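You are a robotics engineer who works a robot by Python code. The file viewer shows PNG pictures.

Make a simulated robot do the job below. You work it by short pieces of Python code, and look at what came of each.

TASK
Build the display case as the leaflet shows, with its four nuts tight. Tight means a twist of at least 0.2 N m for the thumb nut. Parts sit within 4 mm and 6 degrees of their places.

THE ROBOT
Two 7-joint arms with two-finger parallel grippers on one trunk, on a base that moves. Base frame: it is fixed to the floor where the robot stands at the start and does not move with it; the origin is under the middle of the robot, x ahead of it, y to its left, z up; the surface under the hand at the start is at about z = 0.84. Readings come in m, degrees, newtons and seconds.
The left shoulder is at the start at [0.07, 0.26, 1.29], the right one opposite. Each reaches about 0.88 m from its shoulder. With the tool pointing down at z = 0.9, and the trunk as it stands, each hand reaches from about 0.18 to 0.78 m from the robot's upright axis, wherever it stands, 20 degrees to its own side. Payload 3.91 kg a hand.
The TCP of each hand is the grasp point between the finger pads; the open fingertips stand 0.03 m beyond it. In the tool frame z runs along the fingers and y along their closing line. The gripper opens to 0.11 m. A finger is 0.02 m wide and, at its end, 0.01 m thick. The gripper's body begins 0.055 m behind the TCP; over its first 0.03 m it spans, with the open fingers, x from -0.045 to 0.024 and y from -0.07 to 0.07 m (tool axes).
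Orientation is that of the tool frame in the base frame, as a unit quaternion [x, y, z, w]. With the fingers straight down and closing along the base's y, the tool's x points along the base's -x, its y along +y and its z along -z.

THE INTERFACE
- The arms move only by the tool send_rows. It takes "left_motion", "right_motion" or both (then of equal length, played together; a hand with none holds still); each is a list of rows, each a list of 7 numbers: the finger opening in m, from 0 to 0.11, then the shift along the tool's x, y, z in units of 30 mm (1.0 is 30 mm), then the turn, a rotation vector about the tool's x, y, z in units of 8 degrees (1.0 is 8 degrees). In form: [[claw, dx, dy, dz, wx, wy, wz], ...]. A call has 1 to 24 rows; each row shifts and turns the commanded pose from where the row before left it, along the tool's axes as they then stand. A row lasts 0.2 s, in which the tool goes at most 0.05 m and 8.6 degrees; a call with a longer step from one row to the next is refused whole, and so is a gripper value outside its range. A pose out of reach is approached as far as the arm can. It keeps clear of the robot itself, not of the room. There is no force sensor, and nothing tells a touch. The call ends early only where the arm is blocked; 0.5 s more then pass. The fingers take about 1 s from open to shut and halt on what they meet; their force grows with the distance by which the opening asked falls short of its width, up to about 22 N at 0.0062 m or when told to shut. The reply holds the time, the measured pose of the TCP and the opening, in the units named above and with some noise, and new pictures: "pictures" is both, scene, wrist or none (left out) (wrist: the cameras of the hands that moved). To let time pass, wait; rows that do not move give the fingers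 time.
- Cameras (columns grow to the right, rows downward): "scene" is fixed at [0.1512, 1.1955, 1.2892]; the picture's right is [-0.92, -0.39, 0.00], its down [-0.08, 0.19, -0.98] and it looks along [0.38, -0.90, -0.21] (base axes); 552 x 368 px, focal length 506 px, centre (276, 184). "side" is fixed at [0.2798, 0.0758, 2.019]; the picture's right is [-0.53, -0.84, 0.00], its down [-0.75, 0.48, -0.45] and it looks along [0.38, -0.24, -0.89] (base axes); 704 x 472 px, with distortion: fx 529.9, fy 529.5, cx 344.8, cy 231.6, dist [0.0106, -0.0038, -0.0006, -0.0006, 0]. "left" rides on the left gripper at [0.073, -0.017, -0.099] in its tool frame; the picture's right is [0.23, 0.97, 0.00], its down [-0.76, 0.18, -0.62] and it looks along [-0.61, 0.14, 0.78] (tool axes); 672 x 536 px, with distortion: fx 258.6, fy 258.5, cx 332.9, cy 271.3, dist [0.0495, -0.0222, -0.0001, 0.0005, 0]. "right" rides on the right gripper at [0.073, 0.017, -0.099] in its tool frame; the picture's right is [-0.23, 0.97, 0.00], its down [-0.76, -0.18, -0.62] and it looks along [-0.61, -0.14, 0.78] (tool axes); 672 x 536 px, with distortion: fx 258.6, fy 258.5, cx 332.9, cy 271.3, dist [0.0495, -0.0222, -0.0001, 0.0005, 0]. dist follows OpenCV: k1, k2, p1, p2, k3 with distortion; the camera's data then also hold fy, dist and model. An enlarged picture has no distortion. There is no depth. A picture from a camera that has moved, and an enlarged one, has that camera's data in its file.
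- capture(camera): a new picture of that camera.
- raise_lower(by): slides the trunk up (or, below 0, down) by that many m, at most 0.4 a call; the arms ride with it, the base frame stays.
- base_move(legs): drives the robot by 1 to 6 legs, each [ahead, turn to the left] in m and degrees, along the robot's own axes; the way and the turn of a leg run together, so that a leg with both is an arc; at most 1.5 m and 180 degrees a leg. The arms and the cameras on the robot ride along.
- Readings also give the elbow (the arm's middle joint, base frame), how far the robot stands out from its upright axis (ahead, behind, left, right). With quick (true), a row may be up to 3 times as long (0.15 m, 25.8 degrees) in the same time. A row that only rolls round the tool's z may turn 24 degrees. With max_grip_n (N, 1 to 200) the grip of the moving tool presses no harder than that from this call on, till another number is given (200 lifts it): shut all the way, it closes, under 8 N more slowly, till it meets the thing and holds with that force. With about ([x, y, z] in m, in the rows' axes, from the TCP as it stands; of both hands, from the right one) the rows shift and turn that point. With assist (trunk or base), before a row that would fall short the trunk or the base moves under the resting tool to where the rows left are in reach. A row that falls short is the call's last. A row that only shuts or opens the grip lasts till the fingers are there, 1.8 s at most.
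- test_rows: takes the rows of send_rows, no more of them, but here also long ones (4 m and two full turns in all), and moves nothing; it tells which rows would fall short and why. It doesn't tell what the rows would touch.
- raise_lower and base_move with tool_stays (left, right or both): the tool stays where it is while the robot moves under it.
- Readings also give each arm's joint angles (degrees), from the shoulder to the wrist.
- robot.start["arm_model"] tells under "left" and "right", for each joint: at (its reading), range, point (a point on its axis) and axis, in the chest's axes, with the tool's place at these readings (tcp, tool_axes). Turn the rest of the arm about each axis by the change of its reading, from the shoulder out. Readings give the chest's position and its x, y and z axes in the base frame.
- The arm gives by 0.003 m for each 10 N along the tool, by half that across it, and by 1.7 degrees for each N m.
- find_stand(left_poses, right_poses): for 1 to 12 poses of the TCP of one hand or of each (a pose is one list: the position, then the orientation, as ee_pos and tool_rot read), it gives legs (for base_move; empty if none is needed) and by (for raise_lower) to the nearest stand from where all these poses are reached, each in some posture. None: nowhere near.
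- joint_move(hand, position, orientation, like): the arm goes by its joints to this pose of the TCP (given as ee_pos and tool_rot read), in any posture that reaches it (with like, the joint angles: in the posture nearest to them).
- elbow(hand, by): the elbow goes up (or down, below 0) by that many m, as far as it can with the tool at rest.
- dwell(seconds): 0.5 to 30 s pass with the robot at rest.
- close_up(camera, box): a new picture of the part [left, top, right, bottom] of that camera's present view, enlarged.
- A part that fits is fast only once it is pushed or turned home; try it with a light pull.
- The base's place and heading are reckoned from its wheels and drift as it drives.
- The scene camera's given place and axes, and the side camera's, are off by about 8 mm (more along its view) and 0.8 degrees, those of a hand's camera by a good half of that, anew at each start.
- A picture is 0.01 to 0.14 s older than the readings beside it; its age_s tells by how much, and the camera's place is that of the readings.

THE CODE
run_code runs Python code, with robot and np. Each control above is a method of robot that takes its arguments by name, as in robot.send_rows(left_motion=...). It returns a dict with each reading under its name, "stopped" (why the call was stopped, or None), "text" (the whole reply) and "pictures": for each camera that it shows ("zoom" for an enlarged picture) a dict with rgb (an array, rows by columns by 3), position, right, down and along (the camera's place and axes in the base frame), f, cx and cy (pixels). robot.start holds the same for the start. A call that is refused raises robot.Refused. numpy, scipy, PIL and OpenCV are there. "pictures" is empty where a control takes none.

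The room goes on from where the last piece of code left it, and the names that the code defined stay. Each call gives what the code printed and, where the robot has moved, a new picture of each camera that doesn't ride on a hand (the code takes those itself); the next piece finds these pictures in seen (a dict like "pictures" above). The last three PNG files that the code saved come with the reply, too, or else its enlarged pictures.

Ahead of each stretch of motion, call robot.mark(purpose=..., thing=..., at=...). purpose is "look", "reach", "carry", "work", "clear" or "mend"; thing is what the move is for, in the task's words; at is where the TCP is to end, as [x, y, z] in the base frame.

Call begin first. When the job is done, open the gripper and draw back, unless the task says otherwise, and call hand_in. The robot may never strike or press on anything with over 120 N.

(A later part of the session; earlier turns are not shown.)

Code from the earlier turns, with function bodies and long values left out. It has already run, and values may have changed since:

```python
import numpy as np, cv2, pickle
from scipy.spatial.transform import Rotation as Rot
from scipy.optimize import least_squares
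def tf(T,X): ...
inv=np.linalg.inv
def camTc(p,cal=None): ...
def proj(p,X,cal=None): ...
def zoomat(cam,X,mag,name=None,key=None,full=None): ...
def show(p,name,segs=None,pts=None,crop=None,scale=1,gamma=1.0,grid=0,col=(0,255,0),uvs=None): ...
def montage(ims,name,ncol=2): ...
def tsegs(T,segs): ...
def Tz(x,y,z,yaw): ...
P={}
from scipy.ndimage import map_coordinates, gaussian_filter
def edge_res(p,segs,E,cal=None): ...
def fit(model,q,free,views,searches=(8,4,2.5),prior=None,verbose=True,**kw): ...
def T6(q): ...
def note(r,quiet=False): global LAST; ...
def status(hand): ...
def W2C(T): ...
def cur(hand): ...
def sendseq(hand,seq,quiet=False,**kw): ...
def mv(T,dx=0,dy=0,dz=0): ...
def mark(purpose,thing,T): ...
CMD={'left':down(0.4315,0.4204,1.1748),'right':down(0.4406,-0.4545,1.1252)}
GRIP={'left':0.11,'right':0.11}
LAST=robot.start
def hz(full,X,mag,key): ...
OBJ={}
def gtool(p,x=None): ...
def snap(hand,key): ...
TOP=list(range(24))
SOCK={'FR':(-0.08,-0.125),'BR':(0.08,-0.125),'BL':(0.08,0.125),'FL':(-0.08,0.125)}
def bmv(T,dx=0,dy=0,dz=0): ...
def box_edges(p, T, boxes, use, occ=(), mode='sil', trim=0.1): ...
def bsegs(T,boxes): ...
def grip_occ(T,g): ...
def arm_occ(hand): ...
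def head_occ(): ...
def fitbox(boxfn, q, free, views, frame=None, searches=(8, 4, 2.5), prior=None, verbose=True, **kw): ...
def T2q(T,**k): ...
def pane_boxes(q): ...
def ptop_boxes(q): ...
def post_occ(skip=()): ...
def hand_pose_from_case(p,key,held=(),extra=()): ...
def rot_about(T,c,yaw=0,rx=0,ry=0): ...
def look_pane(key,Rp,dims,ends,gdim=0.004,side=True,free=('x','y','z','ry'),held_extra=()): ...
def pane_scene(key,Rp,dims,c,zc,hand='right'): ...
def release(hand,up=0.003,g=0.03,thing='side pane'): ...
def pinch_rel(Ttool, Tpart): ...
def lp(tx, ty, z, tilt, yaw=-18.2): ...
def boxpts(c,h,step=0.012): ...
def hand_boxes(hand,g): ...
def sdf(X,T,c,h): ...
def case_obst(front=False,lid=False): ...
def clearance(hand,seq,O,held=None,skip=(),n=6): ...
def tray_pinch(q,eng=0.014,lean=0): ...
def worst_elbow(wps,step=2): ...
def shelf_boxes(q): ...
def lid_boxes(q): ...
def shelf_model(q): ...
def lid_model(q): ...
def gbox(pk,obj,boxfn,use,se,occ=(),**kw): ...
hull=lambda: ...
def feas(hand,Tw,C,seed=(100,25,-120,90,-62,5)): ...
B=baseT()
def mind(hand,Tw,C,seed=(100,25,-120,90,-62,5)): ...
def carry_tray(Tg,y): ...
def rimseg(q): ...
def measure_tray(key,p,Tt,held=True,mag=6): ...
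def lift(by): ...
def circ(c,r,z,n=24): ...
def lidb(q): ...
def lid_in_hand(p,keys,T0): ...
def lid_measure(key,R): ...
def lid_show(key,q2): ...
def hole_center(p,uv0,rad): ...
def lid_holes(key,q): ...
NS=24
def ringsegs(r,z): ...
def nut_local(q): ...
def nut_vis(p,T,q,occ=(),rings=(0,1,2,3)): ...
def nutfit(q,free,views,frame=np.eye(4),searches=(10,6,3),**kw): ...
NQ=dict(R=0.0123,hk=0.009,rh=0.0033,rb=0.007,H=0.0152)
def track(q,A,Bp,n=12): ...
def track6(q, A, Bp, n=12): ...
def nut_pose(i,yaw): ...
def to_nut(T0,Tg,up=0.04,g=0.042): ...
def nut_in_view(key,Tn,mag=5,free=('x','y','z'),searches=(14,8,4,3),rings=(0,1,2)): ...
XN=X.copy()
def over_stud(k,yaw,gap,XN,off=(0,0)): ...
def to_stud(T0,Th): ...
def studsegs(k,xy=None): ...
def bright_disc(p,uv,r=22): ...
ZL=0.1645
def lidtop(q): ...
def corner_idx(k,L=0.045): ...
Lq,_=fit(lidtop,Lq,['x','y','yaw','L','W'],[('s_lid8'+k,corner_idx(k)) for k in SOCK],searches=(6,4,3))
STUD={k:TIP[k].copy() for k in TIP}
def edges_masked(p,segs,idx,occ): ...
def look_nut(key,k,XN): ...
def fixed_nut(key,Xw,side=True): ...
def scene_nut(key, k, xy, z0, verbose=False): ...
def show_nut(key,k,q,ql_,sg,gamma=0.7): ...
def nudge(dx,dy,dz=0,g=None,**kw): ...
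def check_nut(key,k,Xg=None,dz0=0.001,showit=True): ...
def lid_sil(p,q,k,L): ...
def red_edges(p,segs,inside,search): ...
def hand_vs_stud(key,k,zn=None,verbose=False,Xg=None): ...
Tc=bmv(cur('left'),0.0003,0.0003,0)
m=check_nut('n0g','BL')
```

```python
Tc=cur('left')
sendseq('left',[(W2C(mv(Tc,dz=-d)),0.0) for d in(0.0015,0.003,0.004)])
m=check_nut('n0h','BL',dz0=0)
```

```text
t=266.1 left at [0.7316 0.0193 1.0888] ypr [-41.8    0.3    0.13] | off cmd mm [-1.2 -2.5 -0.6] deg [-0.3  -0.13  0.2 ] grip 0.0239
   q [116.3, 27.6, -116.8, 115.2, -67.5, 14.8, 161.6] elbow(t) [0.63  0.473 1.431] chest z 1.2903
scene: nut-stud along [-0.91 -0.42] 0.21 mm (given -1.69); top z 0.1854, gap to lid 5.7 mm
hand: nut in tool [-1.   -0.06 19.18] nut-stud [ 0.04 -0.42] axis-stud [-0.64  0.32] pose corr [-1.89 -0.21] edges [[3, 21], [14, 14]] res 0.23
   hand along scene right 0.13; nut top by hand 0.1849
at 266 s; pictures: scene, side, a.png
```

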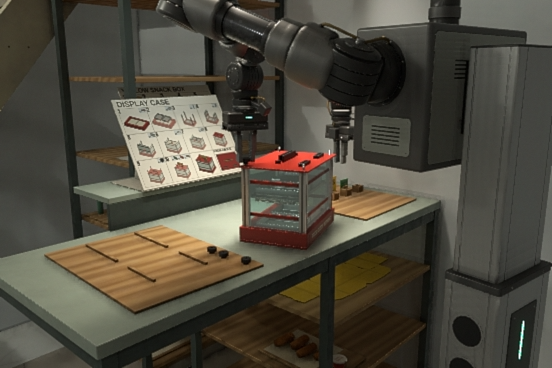

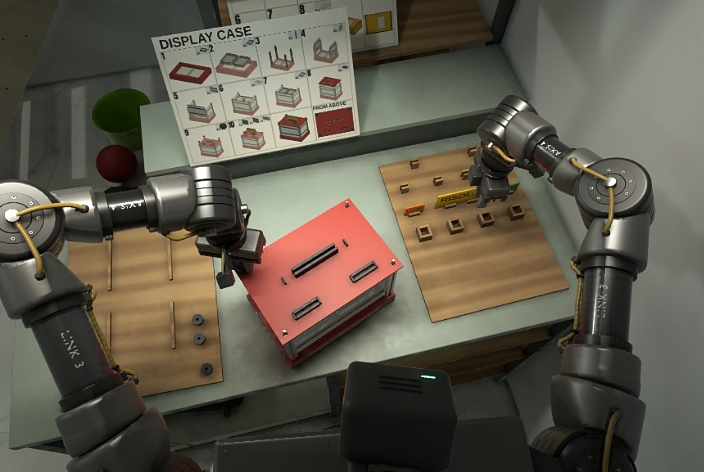

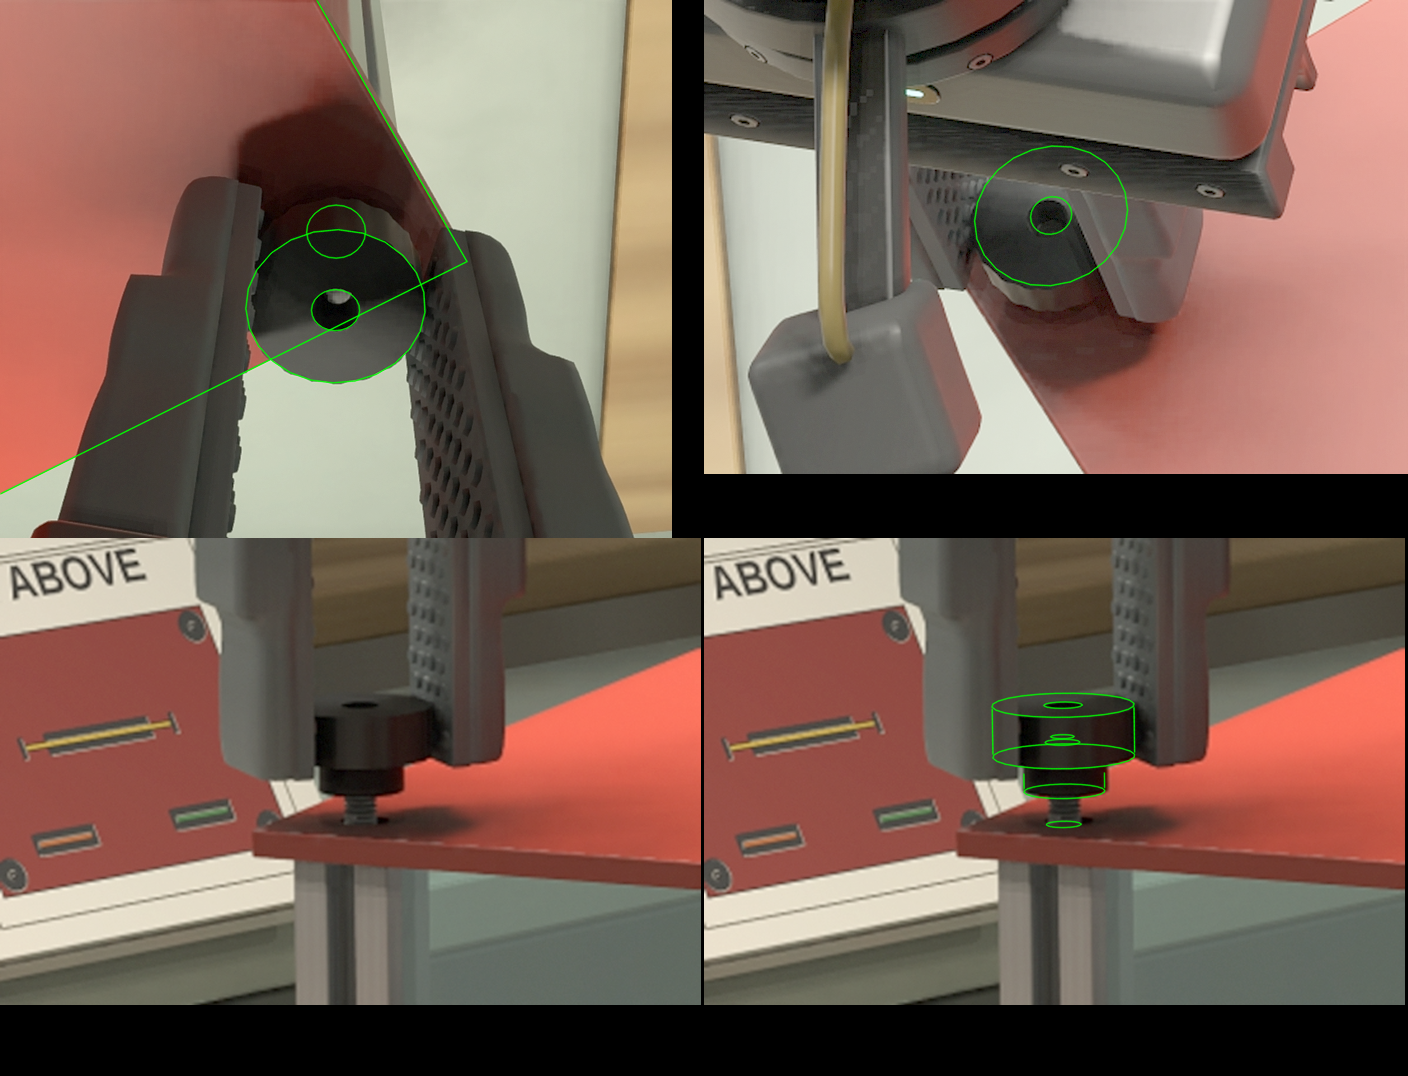

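```python
Tc=cur('left')
sendseq('left',[(W2C(mv(Tc,dz=-d)),0.0) for d in(0.0013,0.0026,0.0035)])
m=check_nut('n0i','BL',dz0=0)
```

```text
t=266.9 left at [0.7312 0.0183 1.0885] ypr [-41.7    0.36  -0.01] | off cmd mm [-1.6 -3.5  2.6] deg [-0.23 -0.28  0.3 ] grip 0.0239
   q [116.1, 27.6, -116.9, 115.0, -67.5, 14.6, 161.5] elbow(t) [0.632 0.471 1.431] chest z 1.29
scene: nut-stud along [-0.91 -0.42] -0.04 mm (given -0.64); top z 0.1842, gap to lid 4.5 mm
hand: nut in tool [-1.08 -0.04 19.18] nut-stud [ 0.34 -0.21] axis-stud [-0.41  0.56] pose corr [-0.73  0.54] edges [[4, 21], [14, 14]] res 0.28
   hand along scene right -0.22; nut top by hand 0.1834
at 267 s; pictures: scene, side, a.png
```

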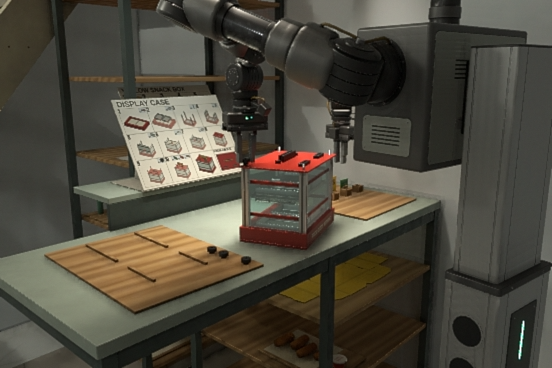

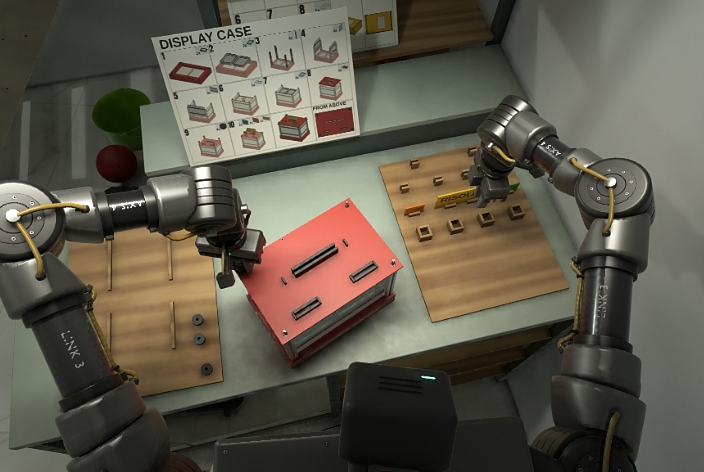

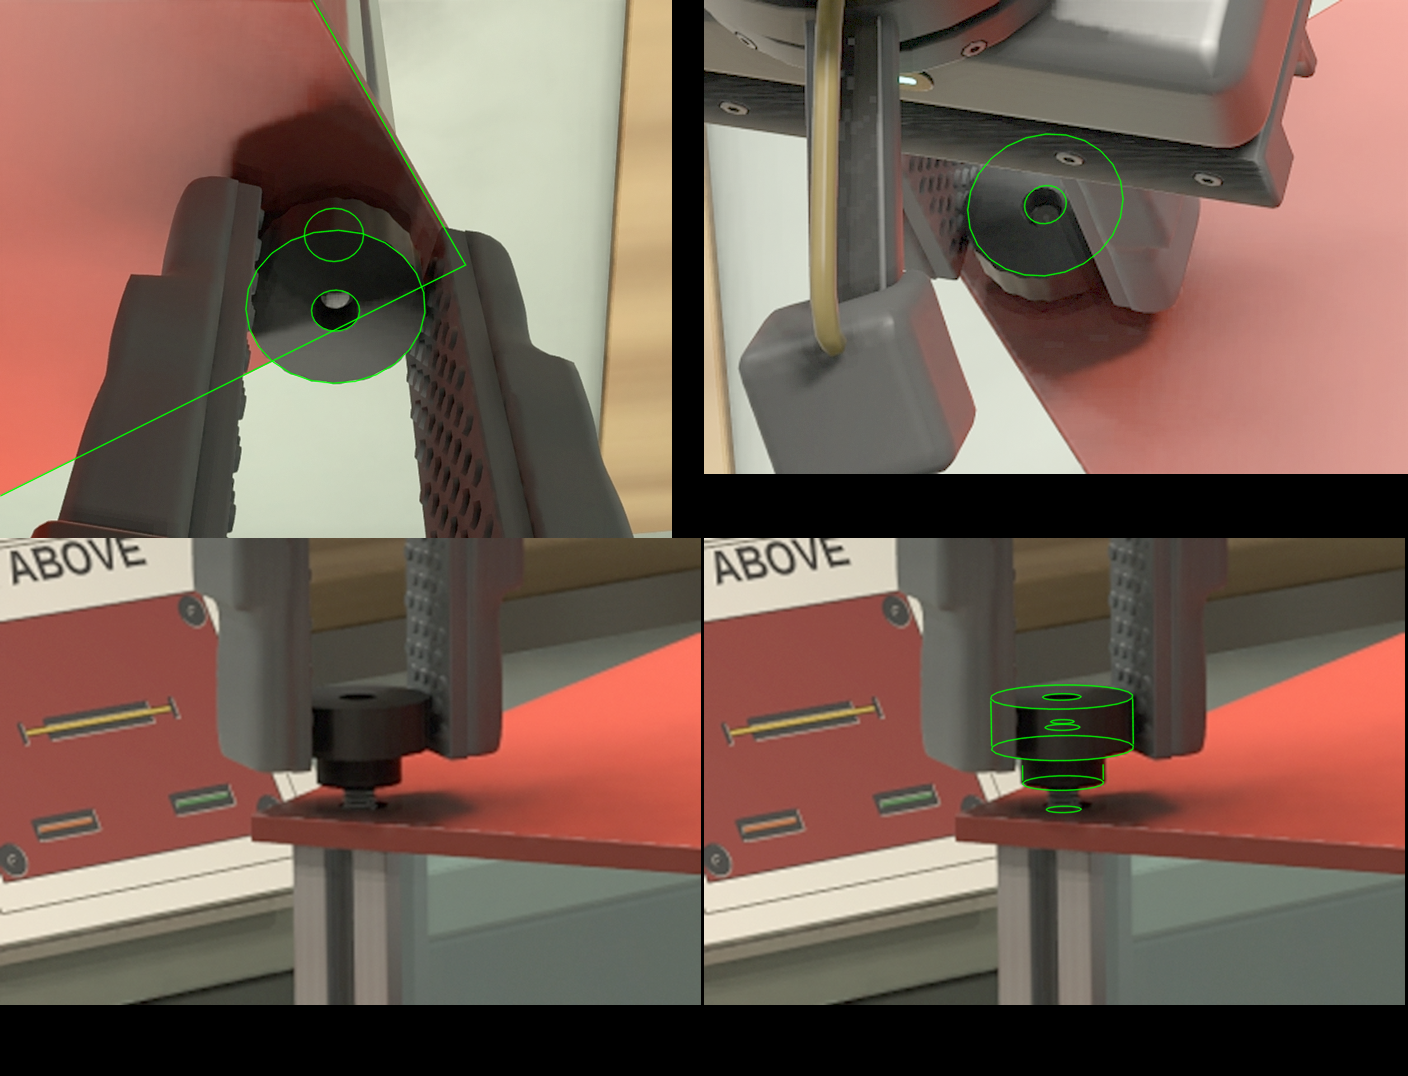

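```python
def spin_rows(total,g,step=23.5):
    s=np.sign(total); a=abs(total)
    if a<=step: w=[a]
    else:
        n=int(np.ceil(a/step+1-1e-6)); w=np.ones(n); w[0]=w[-1]=0.5; w=w/w.sum()*a
    return [[float(g),0,0,0,0,0,float(s*x/8)] for x in w]
rows=spin_rows(324,0.0); print(len(rows),[round(r[6]*8,1) for r in rows])
for ab in([-0.001,0,0.019],):
    try:
        print(robot.test_rows(left_motion=rows,about=ab)['text'])
    except Exception as e: print('refused',e)
r2=[list(r) for r in rows]
for r in r2: r[3]=0.0001/0.03
try: print(robot.test_rows(left_motion=r2)['text'])
except Exception as e: print('refused',e)
```

```text
15 [11.6, 23.1, 23.1, 23.1, 23.1, 23.1, 23.1, 23.1, 23.1, 23.1, 23.1, 23.1, 23.1, 23.1, 11.6]
every row is in reach
every row is in reach
at 267 s; pictures: scene, side
```

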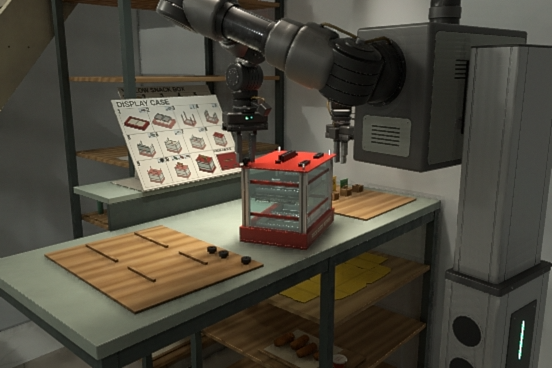

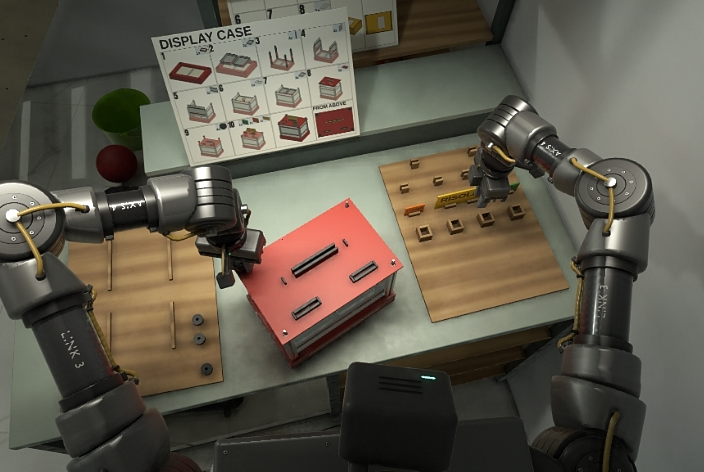

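```python
def spin(total,g,about=(0,0,0),quiet=False,pre=(),post=(),step=23.5,hand='left',**kw):
    rows=list(pre)+spin_rows(total,g,step)+list(post); ab=[float(v) for v in about]
    if np.any(ab): kw['about']=ab
    r=robot.send_rows(**{hand+'_motion':rows},**kw)
    A=Tz(*ab,0); T=CMD[hand]@A
    for x in rows:
        Dl=np.eye(4); Dl[:3,3]=np.array(x[1:4])*0.03; Dl[:3,:3]=Rot.from_rotvec(np.radians(np.array(x[4:7])*8)).as_matrix(); T=T@Dl
    CMD[hand]=T@inv(A); GRIP[hand]=rows[-1][0]; note(r)
    if r.get('stopped'): print(r['text']); status(hand); raise RuntimeError('stopped')
    if not quiet: status(hand)
    return r
mark('work','thumb nut',cur('left'))
spin(162,0.0,about=(-0.001,0,0))
m=check_nut('n0j','BL',dz0=0)
```

```text
t=268.9 left at [0.7317 0.0172 1.0895] ypr [156.12  -0.11   0.02] | off cmd mm [-2.8 -3.6  3.6] deg [-0.02 -0.11  0.12] grip 0.0239
   q [120.2, 25.1, -124.5, 115.2, -60.2, 16.2, 0.4] elbow(t) [0.624 0.46  1.454] chest z 1.2914
scene: nut-stud along [-0.91 -0.42] 1.09 mm (given 0.37); top z 0.1837, gap to lid 4.0 mm
hand: nut in tool [-1.17 -0.02 19.18] nut-stud [-0.31 -0.69] axis-stud [ 0.73 -1.22] pose corr [-0.09  0.  ] edges [[8, 0], [4, 0]] res 0.04
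   hand along scene right 0.57; nut top by hand 0.1834
at 269 s; pictures: scene, side, a.png
```

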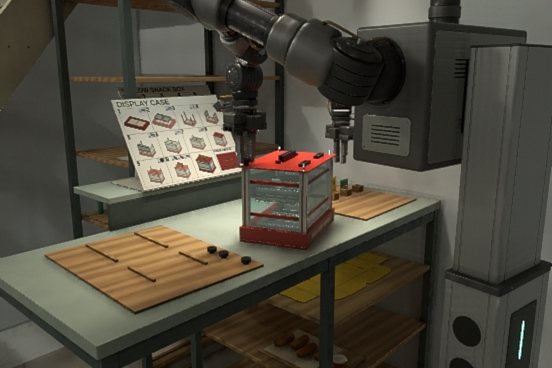

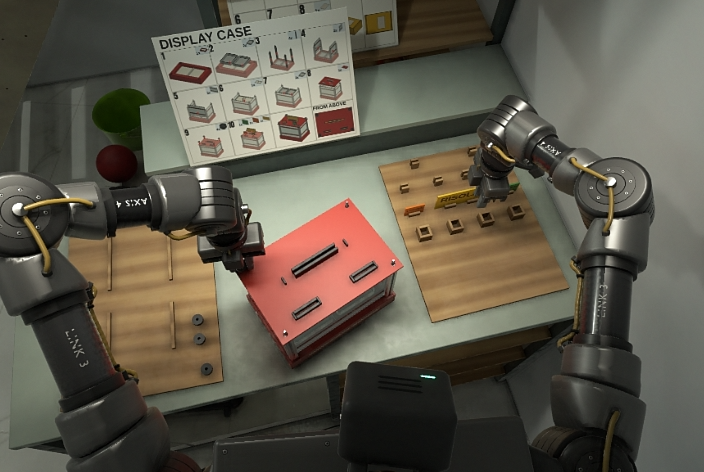

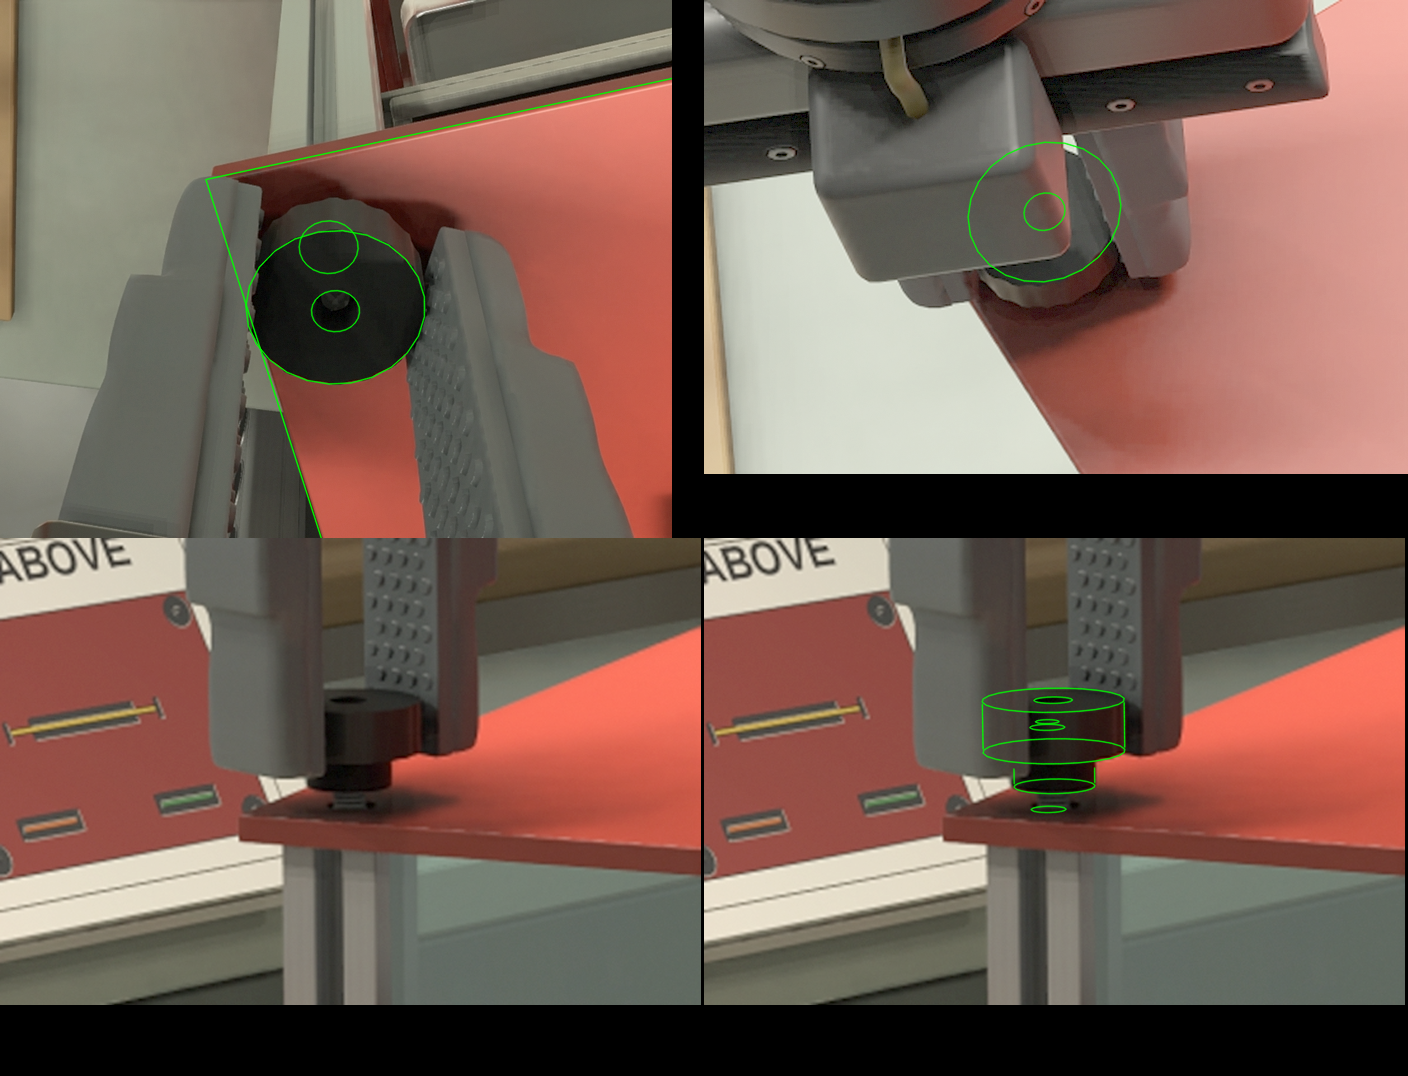

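```python
print(TOP, OBJ['base'][1]); 
def case_check(key,showit=True):
    z=zoomat('scene',tf(B,[-0.02,0.05,-0.01]),5,key='c_b'+key); zs=zoomat('side',tf(B,[-0.06,0.06,0]),4,key='s_b'+key); zl=zoomat('side',tf(B,[0,0,0.165]),3,key='s_l'+key)
    bx=lambda q:[((0,0,-0.0213),(0.095,0.14,0.0213),True)]
    occ=arm_occ('left')+head_occ(); caseocc=[(B,(0,0,0.083),(0.091,0.136,0.082)),(B,(0,0,0.1625),(0.097,0.142,0.003))]
    q=dict(x=0,y=0,z=0,yaw=0,rx=0,ry=0)
    q,_=fitbox(bx,q,['x','y','yaw'],[('c_b'+key,[(0,'vis')],occ+caseocc),('s_b'+key,[0],occ+caseocc)],frame=B,searches=(8,4,3))
    l,_=fit(lidtop,Lq,['x','y','yaw'],[('s_l'+key,edges_masked(zl,lidtop(Lq),[(j,0.05,0.95) for j in range(4)],occ))],searches=(6,3,2))
    if showit: montage([show(z,None,segs=bsegs(B@T6(q),bx(q)),scale=1.27),show(zs,None,segs=bsegs(B@T6(q),bx(q))),show(zl,None,segs=lidtop(l))],'a.png')
    return q,l
qb0,l0=case_check('1')
```

```text
[0, 1, 2, 3, 4, 5, 6, 7, 8, 9, 10, 11, 12, 13, 14, 15, 16, 17, 18, 19, 20, 21, 22, 23] ['base.x', 'base.y', 'base.z', 'base.yaw', 'base.W', 'base.L', 'base.w', 'base.l', 'base.px', 'base.py', 'base.s', 'base.d', 'base.dw', 'base.dd', 'base.h']
{'x': 0.0004, 'y': -0.0016, 'yaw': 0.0789}
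   [('c_b1', 202, 0.9), ('s_b1', 114, 0.16)]
{'x': -0.001, 'y': 0.0003, 'yaw': 0.1128}
   [('s_l1', 202, 0.1)]
at 269 s; pictures: a.png
```

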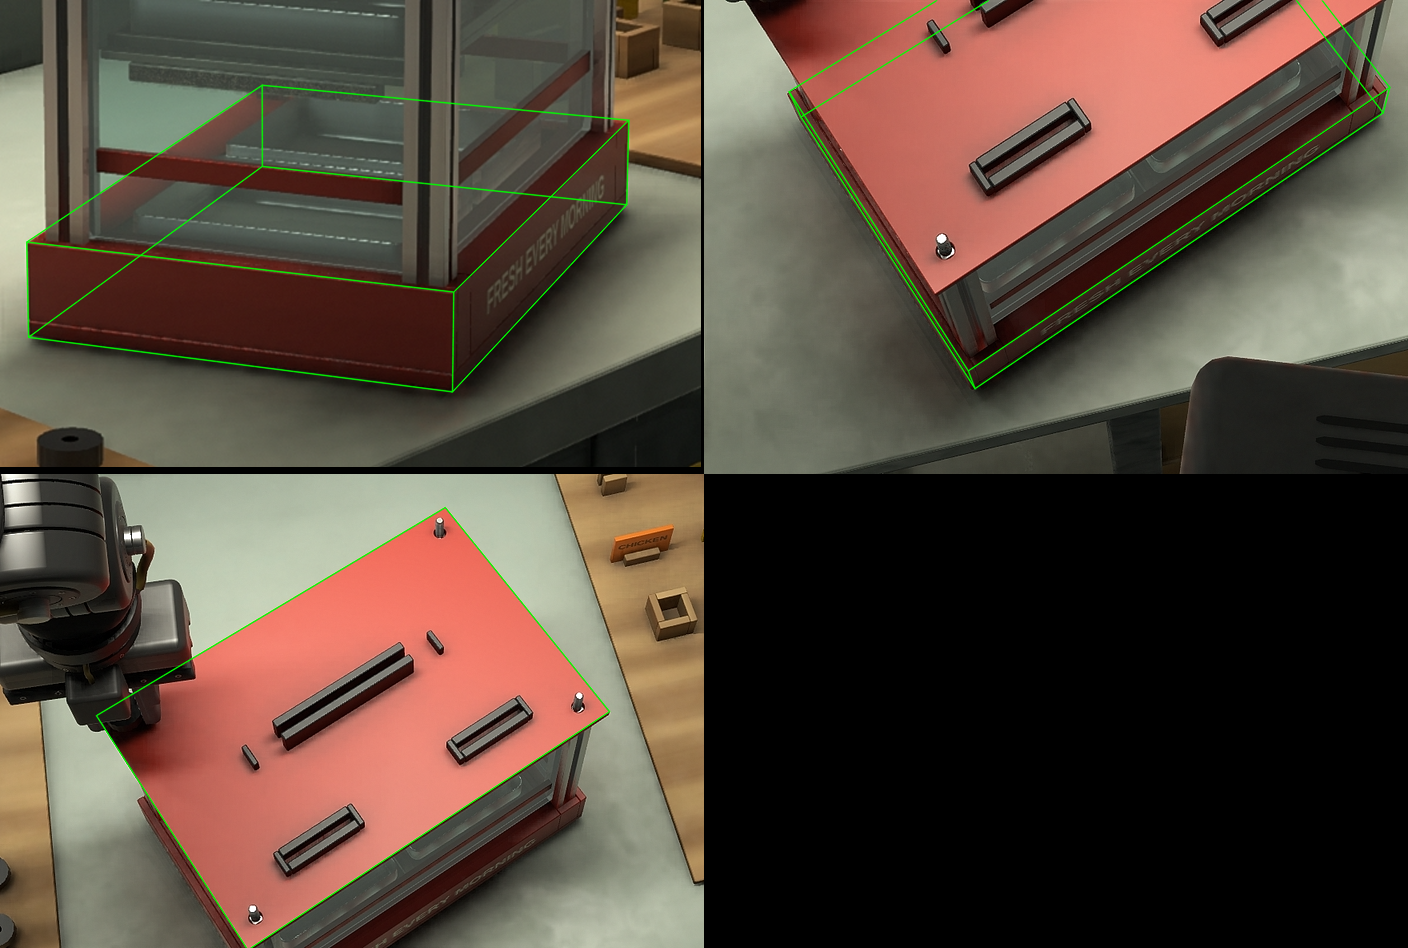

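```python
def shift_between(a,b,box):
    x0,y0,x1,y1=box; A=cv2.cvtColor(np.asarray(a['rgb']).astype(np.uint8),cv2.COLOR_RGB2GRAY).astype(np.float32); Bm=cv2.cvtColor(np.asarray(b['rgb']).astype(np.uint8),cv2.COLOR_RGB2GRAY).astype(np.float32)
    A=cv2.GaussianBlur(A,(0,0),1); Bm=cv2.GaussianBlur(Bm,(0,0),1)
    W=np.array([[1,0,x0],[0,1,y0]],np.float32); cc,W=cv2.findTransformECC(A[y0:y1,x0:x1],Bm,W,cv2.MOTION_TRANSLATION,(3,100,1e-5),None,1)
    return (W[:,2]-[x0,y0]).round(2),round(cc,3)
a=P['s_tD']; b=zoomat('side',tf(B,[0,0,0.11]),3.5,key='tmp')
print('side px (0.63 mm each)',shift_between(a,b,(430,385,560,425)),shift_between(a,b,(570,310,630,360)),shift_between(a,b,(100,325,170,420)))
a2=P['c_sh6']; b2=zoomat('scene',tf(B,[0,0,0.09]),4,key='tmp2')
print('scene px (0.62 mm each)',shift_between(a2,b2,(65,335,130,366)),shift_between(a2,b2,(380,300,465,360)))
montage([show(a,None),show(b,None),show(a2,None),show(b2,None)],'a.png')
```

```text
side px (0.63 mm each) (array([-13.79,  14.38]), 0.864) (array([-0.55, -1.48]), 0.936) (array([-2.95, 34.02]), 0.745)
scene px (0.62 mm each) (array([-0.05,  0.1 ]), 0.995) (array([-0.05,  0.6 ]), 0.929)
at 269 s; pictures: a.png
```

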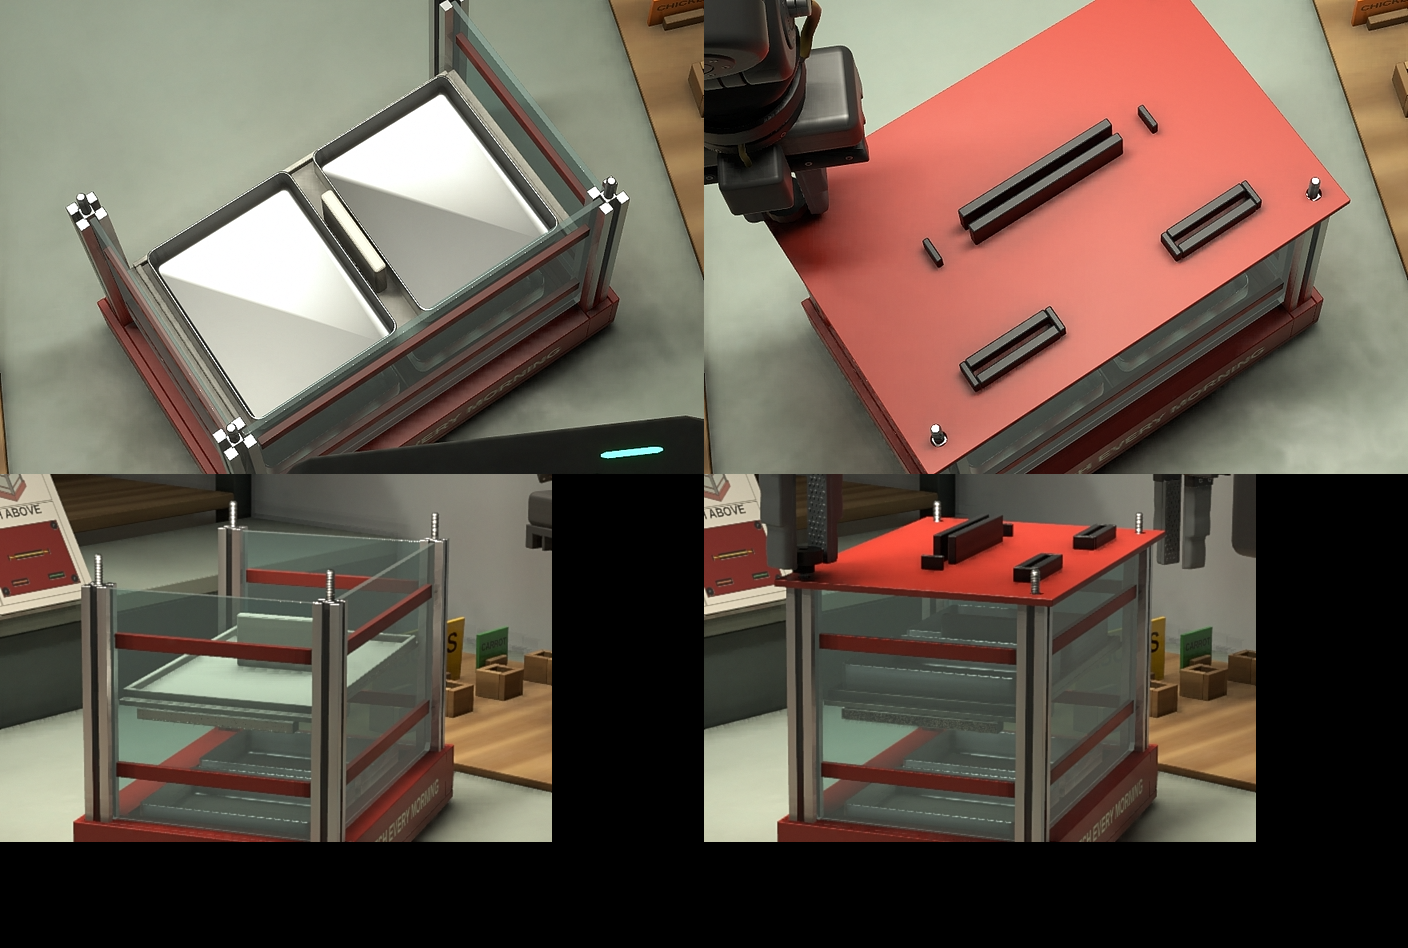

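```python
REF={'side':b,'scene':b2}
spin(162,0.0,about=(-0.001,0,0),post=[[0.035,0,0,0,0,0,0]])
m=check_nut('n0k','BL',Xg=np.array([-0.001,0,0.0175]),dz0=0)
```

```text
t=271.2 left at [0.7285 0.0185 1.0852] ypr [-5.72  0.23 -0.01] | off cmd mm [-4.1 -2.8 -0.7] deg [-0.01 -0.23  0.28] grip 0.0351
   q [122.5, 23.8, -128.3, 116.3, -56.2, 16.4, -160.1] elbow(t) [0.622 0.45  1.468] chest z 1.2895
scene: nut-stud along [-0.91 -0.42] 1.05 mm (given 1.16); top z 0.1835, gap to lid 3.8 mm
hand: nut in tool [-2.25 -0.89 17.5 ] nut-stud [-0.71 -0.19] axis-stud [-2.82  0.99] pose corr [-0.4   0.51] edges [[10, 25], [35, 23]] res 0.09
   hand along scene right 0.72; nut top by hand 0.1821
at 271 s; pictures: scene, side, a.png
```

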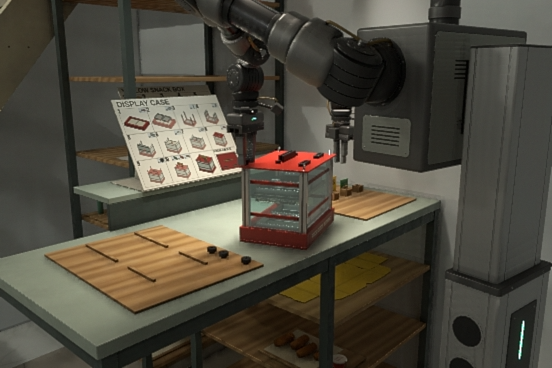

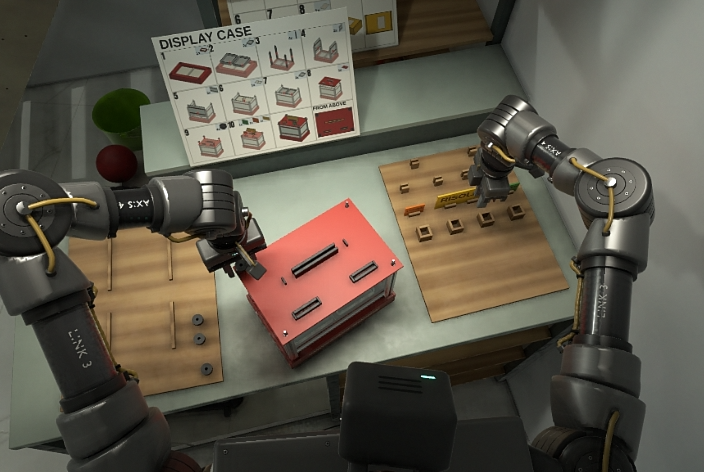

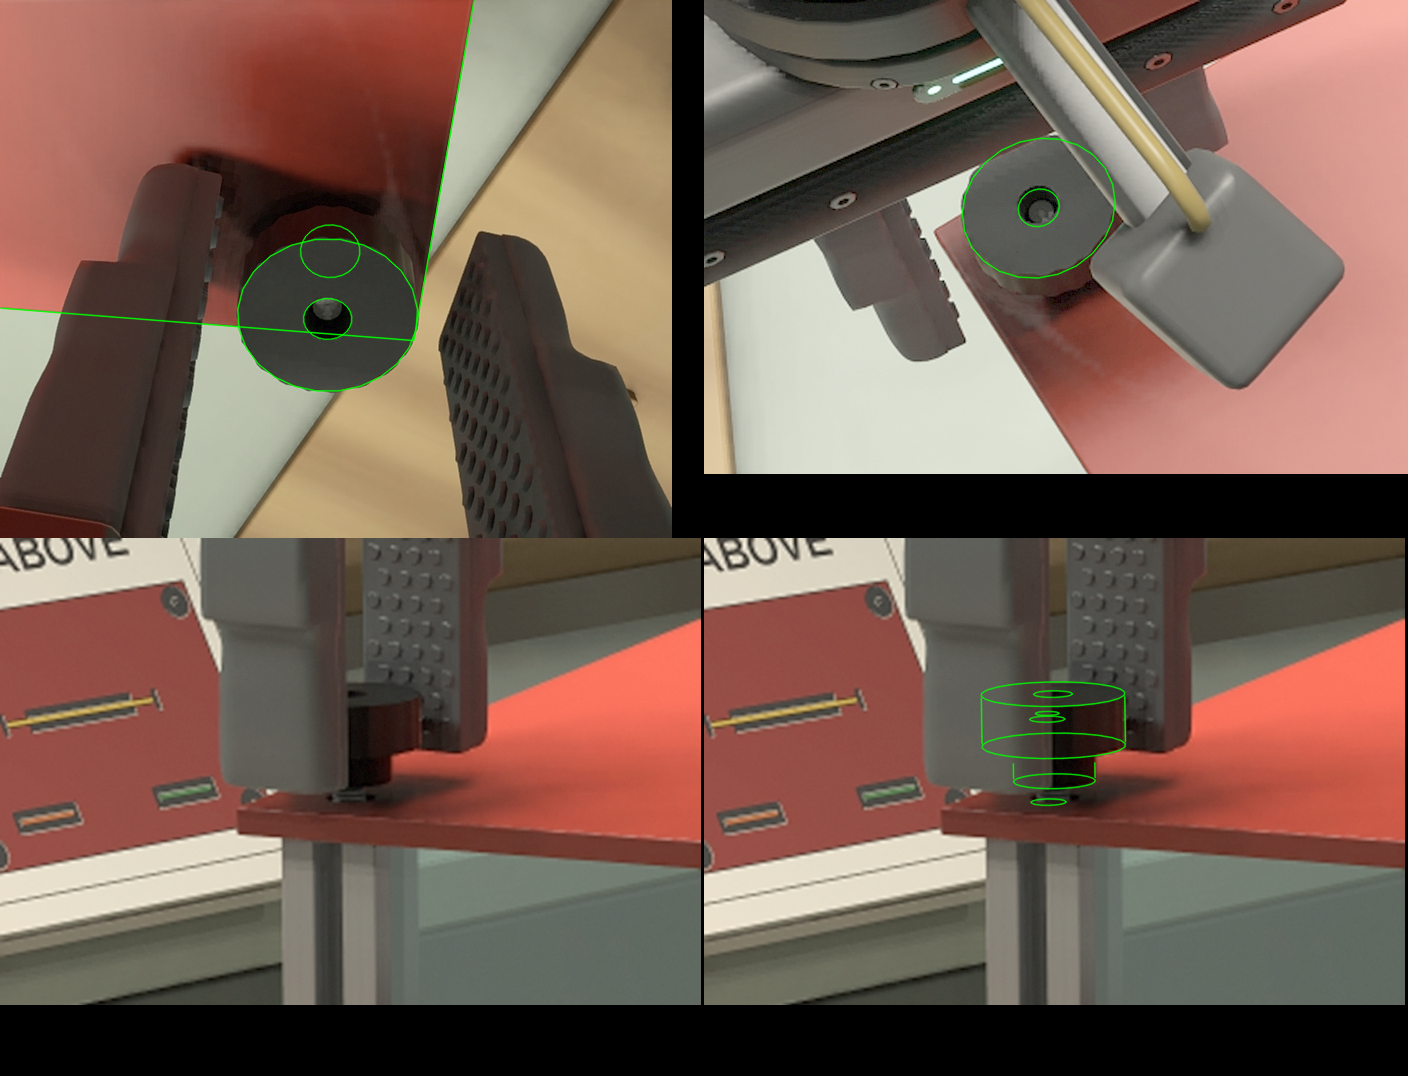

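```python
def nut_tool(key,Xg,new=True,verbose=False):
    if new:
        p=snap('left','l_'+key); hz(p,tf(gtool(p),Xg),6,'l_'+key+'n')
    p=P['l_'+key]; Tt=gtool(p); occ=grip_occ(Tt,p['grip']); kk='l_'+key+('n' if 'l_'+key+'n' in P else 'z')
    q=nutfit(T2q(Tz(*tf(Tt,Xg),0),**NQ),['x','y'],[(kk,occ,(0,2))],searches=(24,14,8,4),verbose=verbose)
    q=nutfit(q,['x','y','z'],[(kk,occ,(0,2))],searches=(5,4,3),verbose=verbose)
    return tf(inv(Tt),T6(q)[:3,3]),q
for key in('n0d','n0h','n0i','n0j','n0k'): print(key,(nut_tool(key,np.array([-0.001,0,0.019]),new=False)[0]*1e3).round(2))
Xn,q=nut_tool('n0k2',np.array([-0.002,-0.0009,0.017])); print((Xn*1e3).round(2))
show(P['l_n0k2n'],'a.png',gamma=0.6,scale=1.5,segs=tsegs(T6(q),nut_local(NQ)[:NS]+nut_local(NQ)[2*NS:3*NS]))
```

```text
n0d [-0.44 -0.2  18.24]
n0h [-0.28 -0.23 18.02]
n0i [-0.8  -0.11 18.74]
n0j [-1.43  0.06 19.62]
n0k [-1.49 -1.07 16.27]
[-1.21 -1.09 15.76]
at 271 s; pictures: a.png
```

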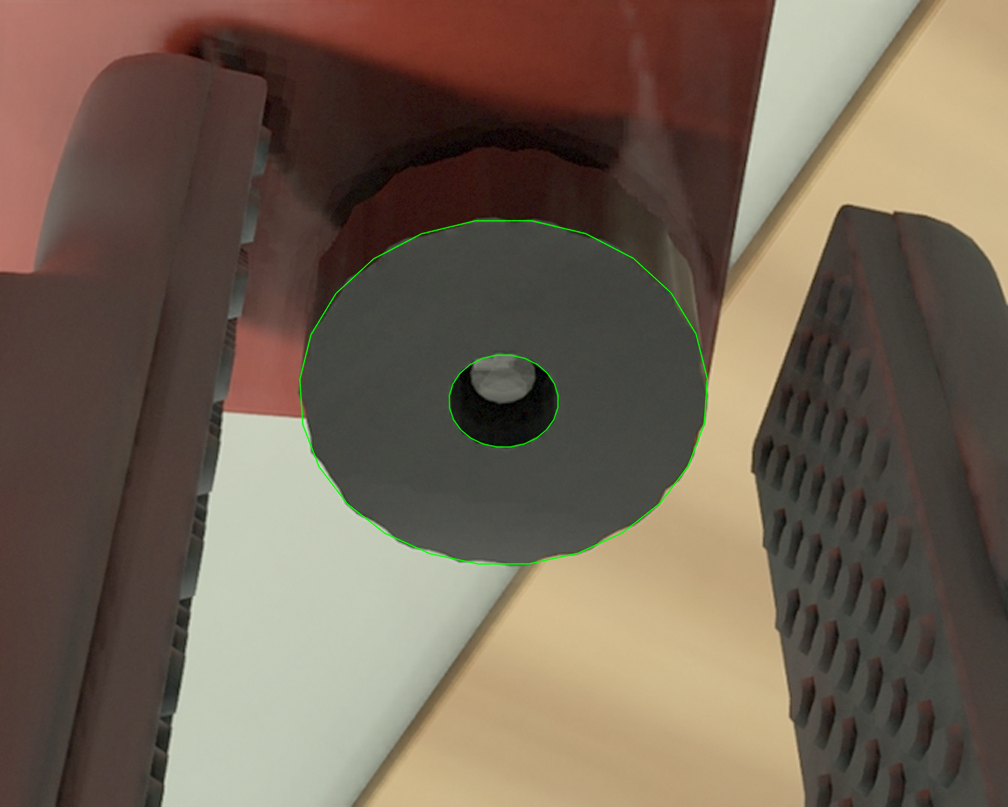

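```python
def shift_row(dw,g,ang=0.0,hand='left'):
    d=cur(hand)[:3,:3].T@np.array(dw,float); return [float(g),*[float(v) for v in d/0.03],0,0,float(ang/8)]
def unwind(total,dw=(0,0,0),g=0.035,**kw):
    return spin(-(total-8),g,pre=[shift_row(dw,g,-8)],**kw)
unwind(326,(0.0016,-0.001,0.0008))
print(LAST["left joints allow a turn about the tool's z of"])
def open_check(key,k,zt):
    m=check_nut(key,k,Xg=np.array([0,0,zt]),dz0=0.0007)
    zt2=cur('left')[2,3]+0.0003-(B[2,3]+m['zn']); print('   nut top in tool by command %.1f mm'%(zt2*1e3)); return m
m=open_check('n0l','BL',0.018)
```

```text
t=275.1 left at [0.7326 0.0179 1.0877] ypr [-39.74   0.25   0.03] | off cmd mm [-1.6 -2.4  1. ] deg [-0.19 -0.18  0.26] grip 0.0351
   q [113.9, 28.3, -113.4, 114.5, -70.8, 14.1, 162.8] elbow(t) [0.634 0.474 1.418] chest z 1.2892
[340.0, -10.0]
scene: nut-stud along [-0.91 -0.42] 0.82 mm (given -1.15); top z 0.1833, gap to lid 3.6 mm
hand: nut in tool [ 1.45 -0.8  17.99] nut-stud [-0.52  0.05] axis-stud [ 1.09 -0.32] pose corr [ 0.03 -0.78] edges [[15, 26], [11, 17]] res 0.18
   hand along scene right 0.45; nut top by hand 0.1835
   nut top in tool by command 18.3 mm
at 275 s; pictures: scene, side, a.png
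```

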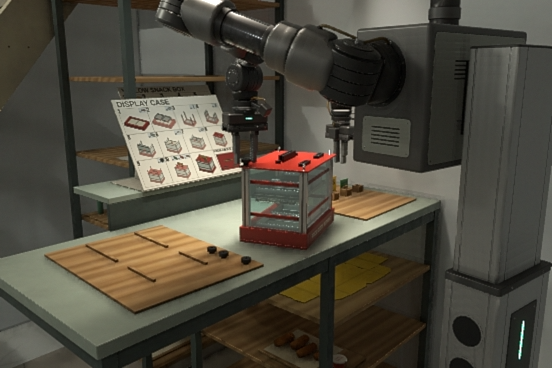

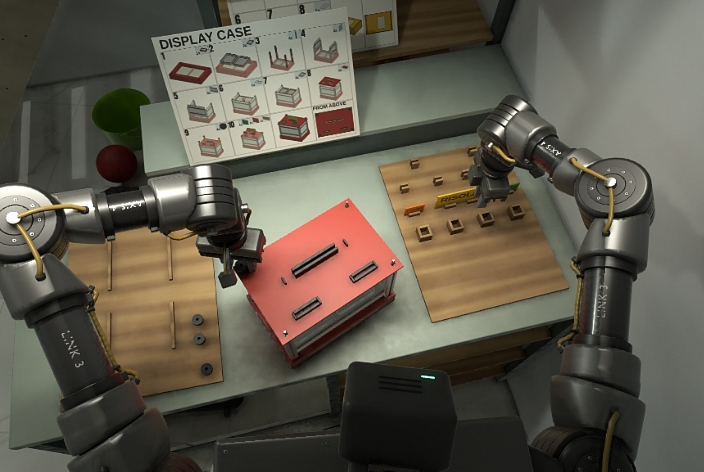

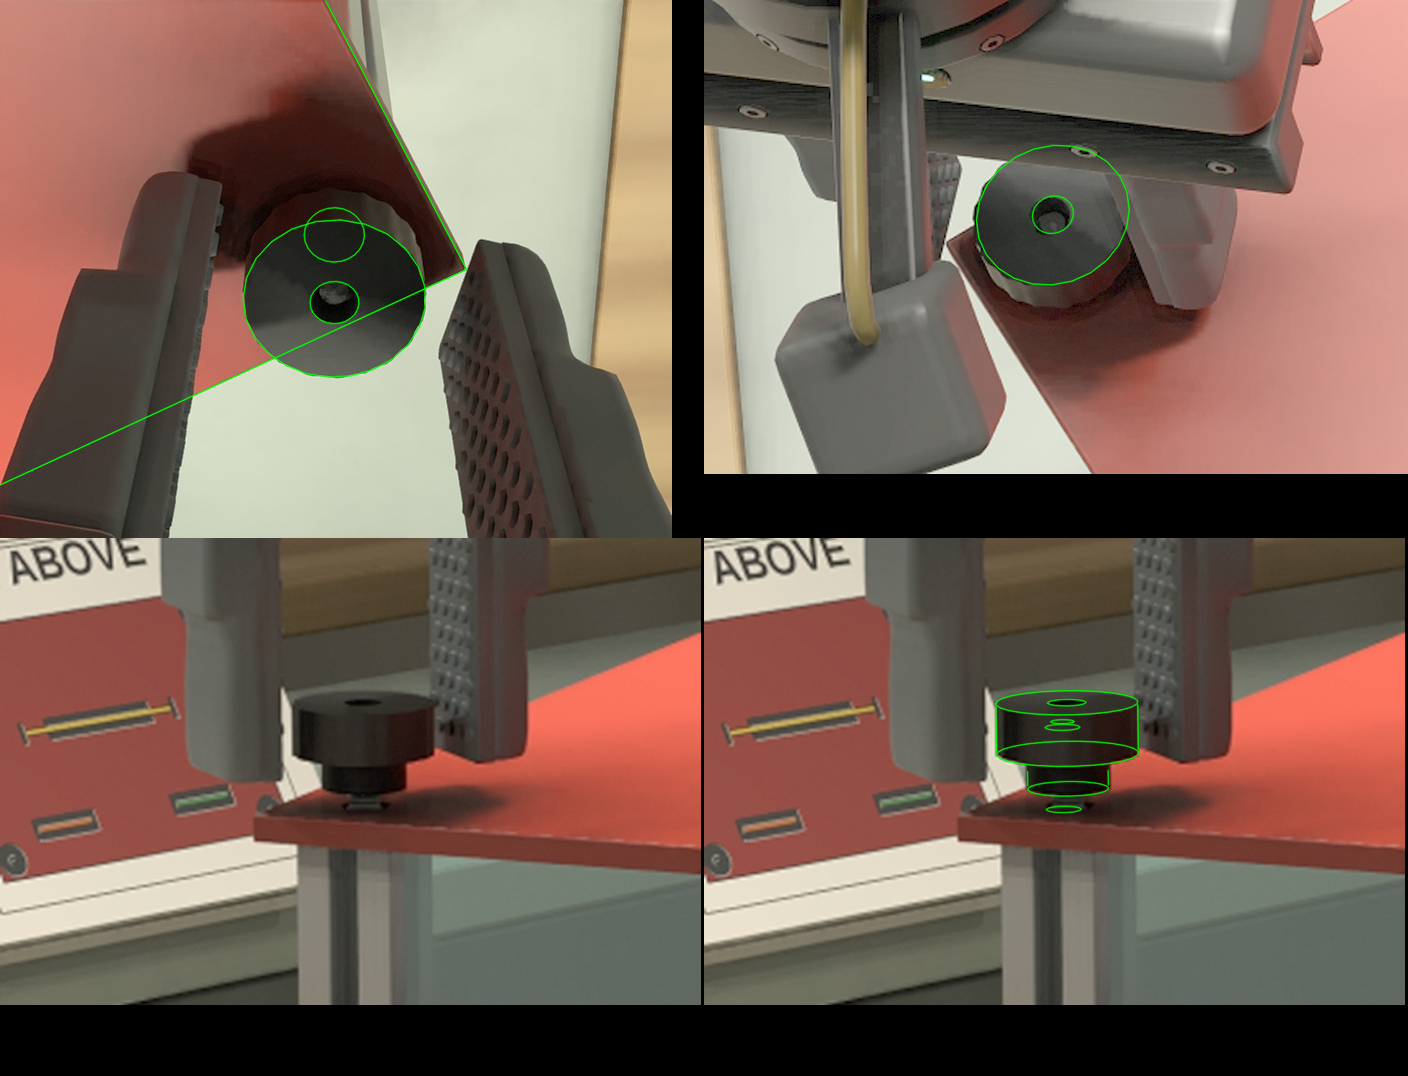

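```python
def stroke(m,k,total=328,aim=(0.0007,-0.0001),press=0.0009,g=0.035,F=10,back=True,lift=0.0):
    ab=(float(m['Xn'][0]),0,0)
    at=m['tcp']+(inv(B)@cur('left'))[:2,0]*ab[0]; d=np.clip(np.array(aim)-at,-0.002,0.002); dw=B[:3,:3]@[d[0],d[1],0]
    print('stroke: about %.1f shift'%(ab[0]*1e3),(d*1e3).round(1))
    spin(total-8,0.0,about=ab,pre=[[0.0,0,0,0,0,0,0],shift_row(dw+[0,0,-press],0.0,8)],post=[[g,0,0,0,0,0,0]] if back else [],max_grip_n=F,quiet=True)
    if back: unwind(total,-dw,g=g,about=ab)
for i in(1,2):
    stroke(m,'BL'); m=open_check('n0m%d'%i,'BL',0.0183)
def slid():
    b2=zoomat('scene',tf(B,[0,0,0.09]),4,key='tmp2')
    print('base shift, scene px (0.62 mm):',shift_between(REF['scene'],b2,(65,335,130,366)),shift_between(REF['scene'],b2,(380,300,465,360)))
slid()
```

```text
stroke: about 1.4 shift [ 0.7 -0.7]
t=283.9 left at [0.7322 0.0184 1.0872] ypr [-39.63   0.07  -0.15] | off cmd mm [-2.  -1.9  1.4] deg [ 0.07 -0.15  0.37] grip 0.0352
   q [114.1, 28.0, -114.5, 114.7, -69.8, 13.9, 163.1] elbow(t) [0.637 0.472 1.425] chest z 1.293
scene: nut-stud along [-0.91 -0.42] -0.04 mm (given -1.34); top z 0.1825, gap to lid 2.8 mm
hand: nut in tool [ 0.18 -0.3  18.3 ] nut-stud [ 0.09 -0.45] axis-stud [ 0.43 -0.34] pose corr [-0.82 -0.83] edges [[16, 26], [9, 16]] res 0.20
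   hand along scene right 0.10; nut top by hand 0.1824
   nut top in tool by command 18.3 mm
stroke: about 0.2 shift [0.4 0.1]
t=292.9 left at [0.7327 0.0157 1.0846] ypr [-39.74   0.03  -0.25] | off cmd mm [-1.5 -4.6 -0.3] deg [ 0.18 -0.19  0.26] grip 0.0346
   q [112.9, 28.3, -112.3, 114.4, -71.9, 13.6, 162.8] elbow(t) [0.637 0.473 1.414] chest z 1.2895
scene: nut-stud along [-0.91 -0.42] 0.26 mm (given 0.39); top z 0.1813, gap to lid 1.6 mm
hand: nut in tool [ 0.19  0.62 18.3 ] nut-stud [-0.52 -0.68] axis-stud [-0.78 -1.27] pose corr [-1.06  0.28] edges [[14, 24], [8, 16]] res 0.17
   hand along scene right 0.75; nut top by hand 0.1807
   nut top in tool by command 18.5 mm
base shift, scene px (0.62 mm): (array([-0.17,  0.11]), 0.994) (array([-0.01,  0.03]), 1.0)
at 293 s; pictures: scene, side, a.png
```

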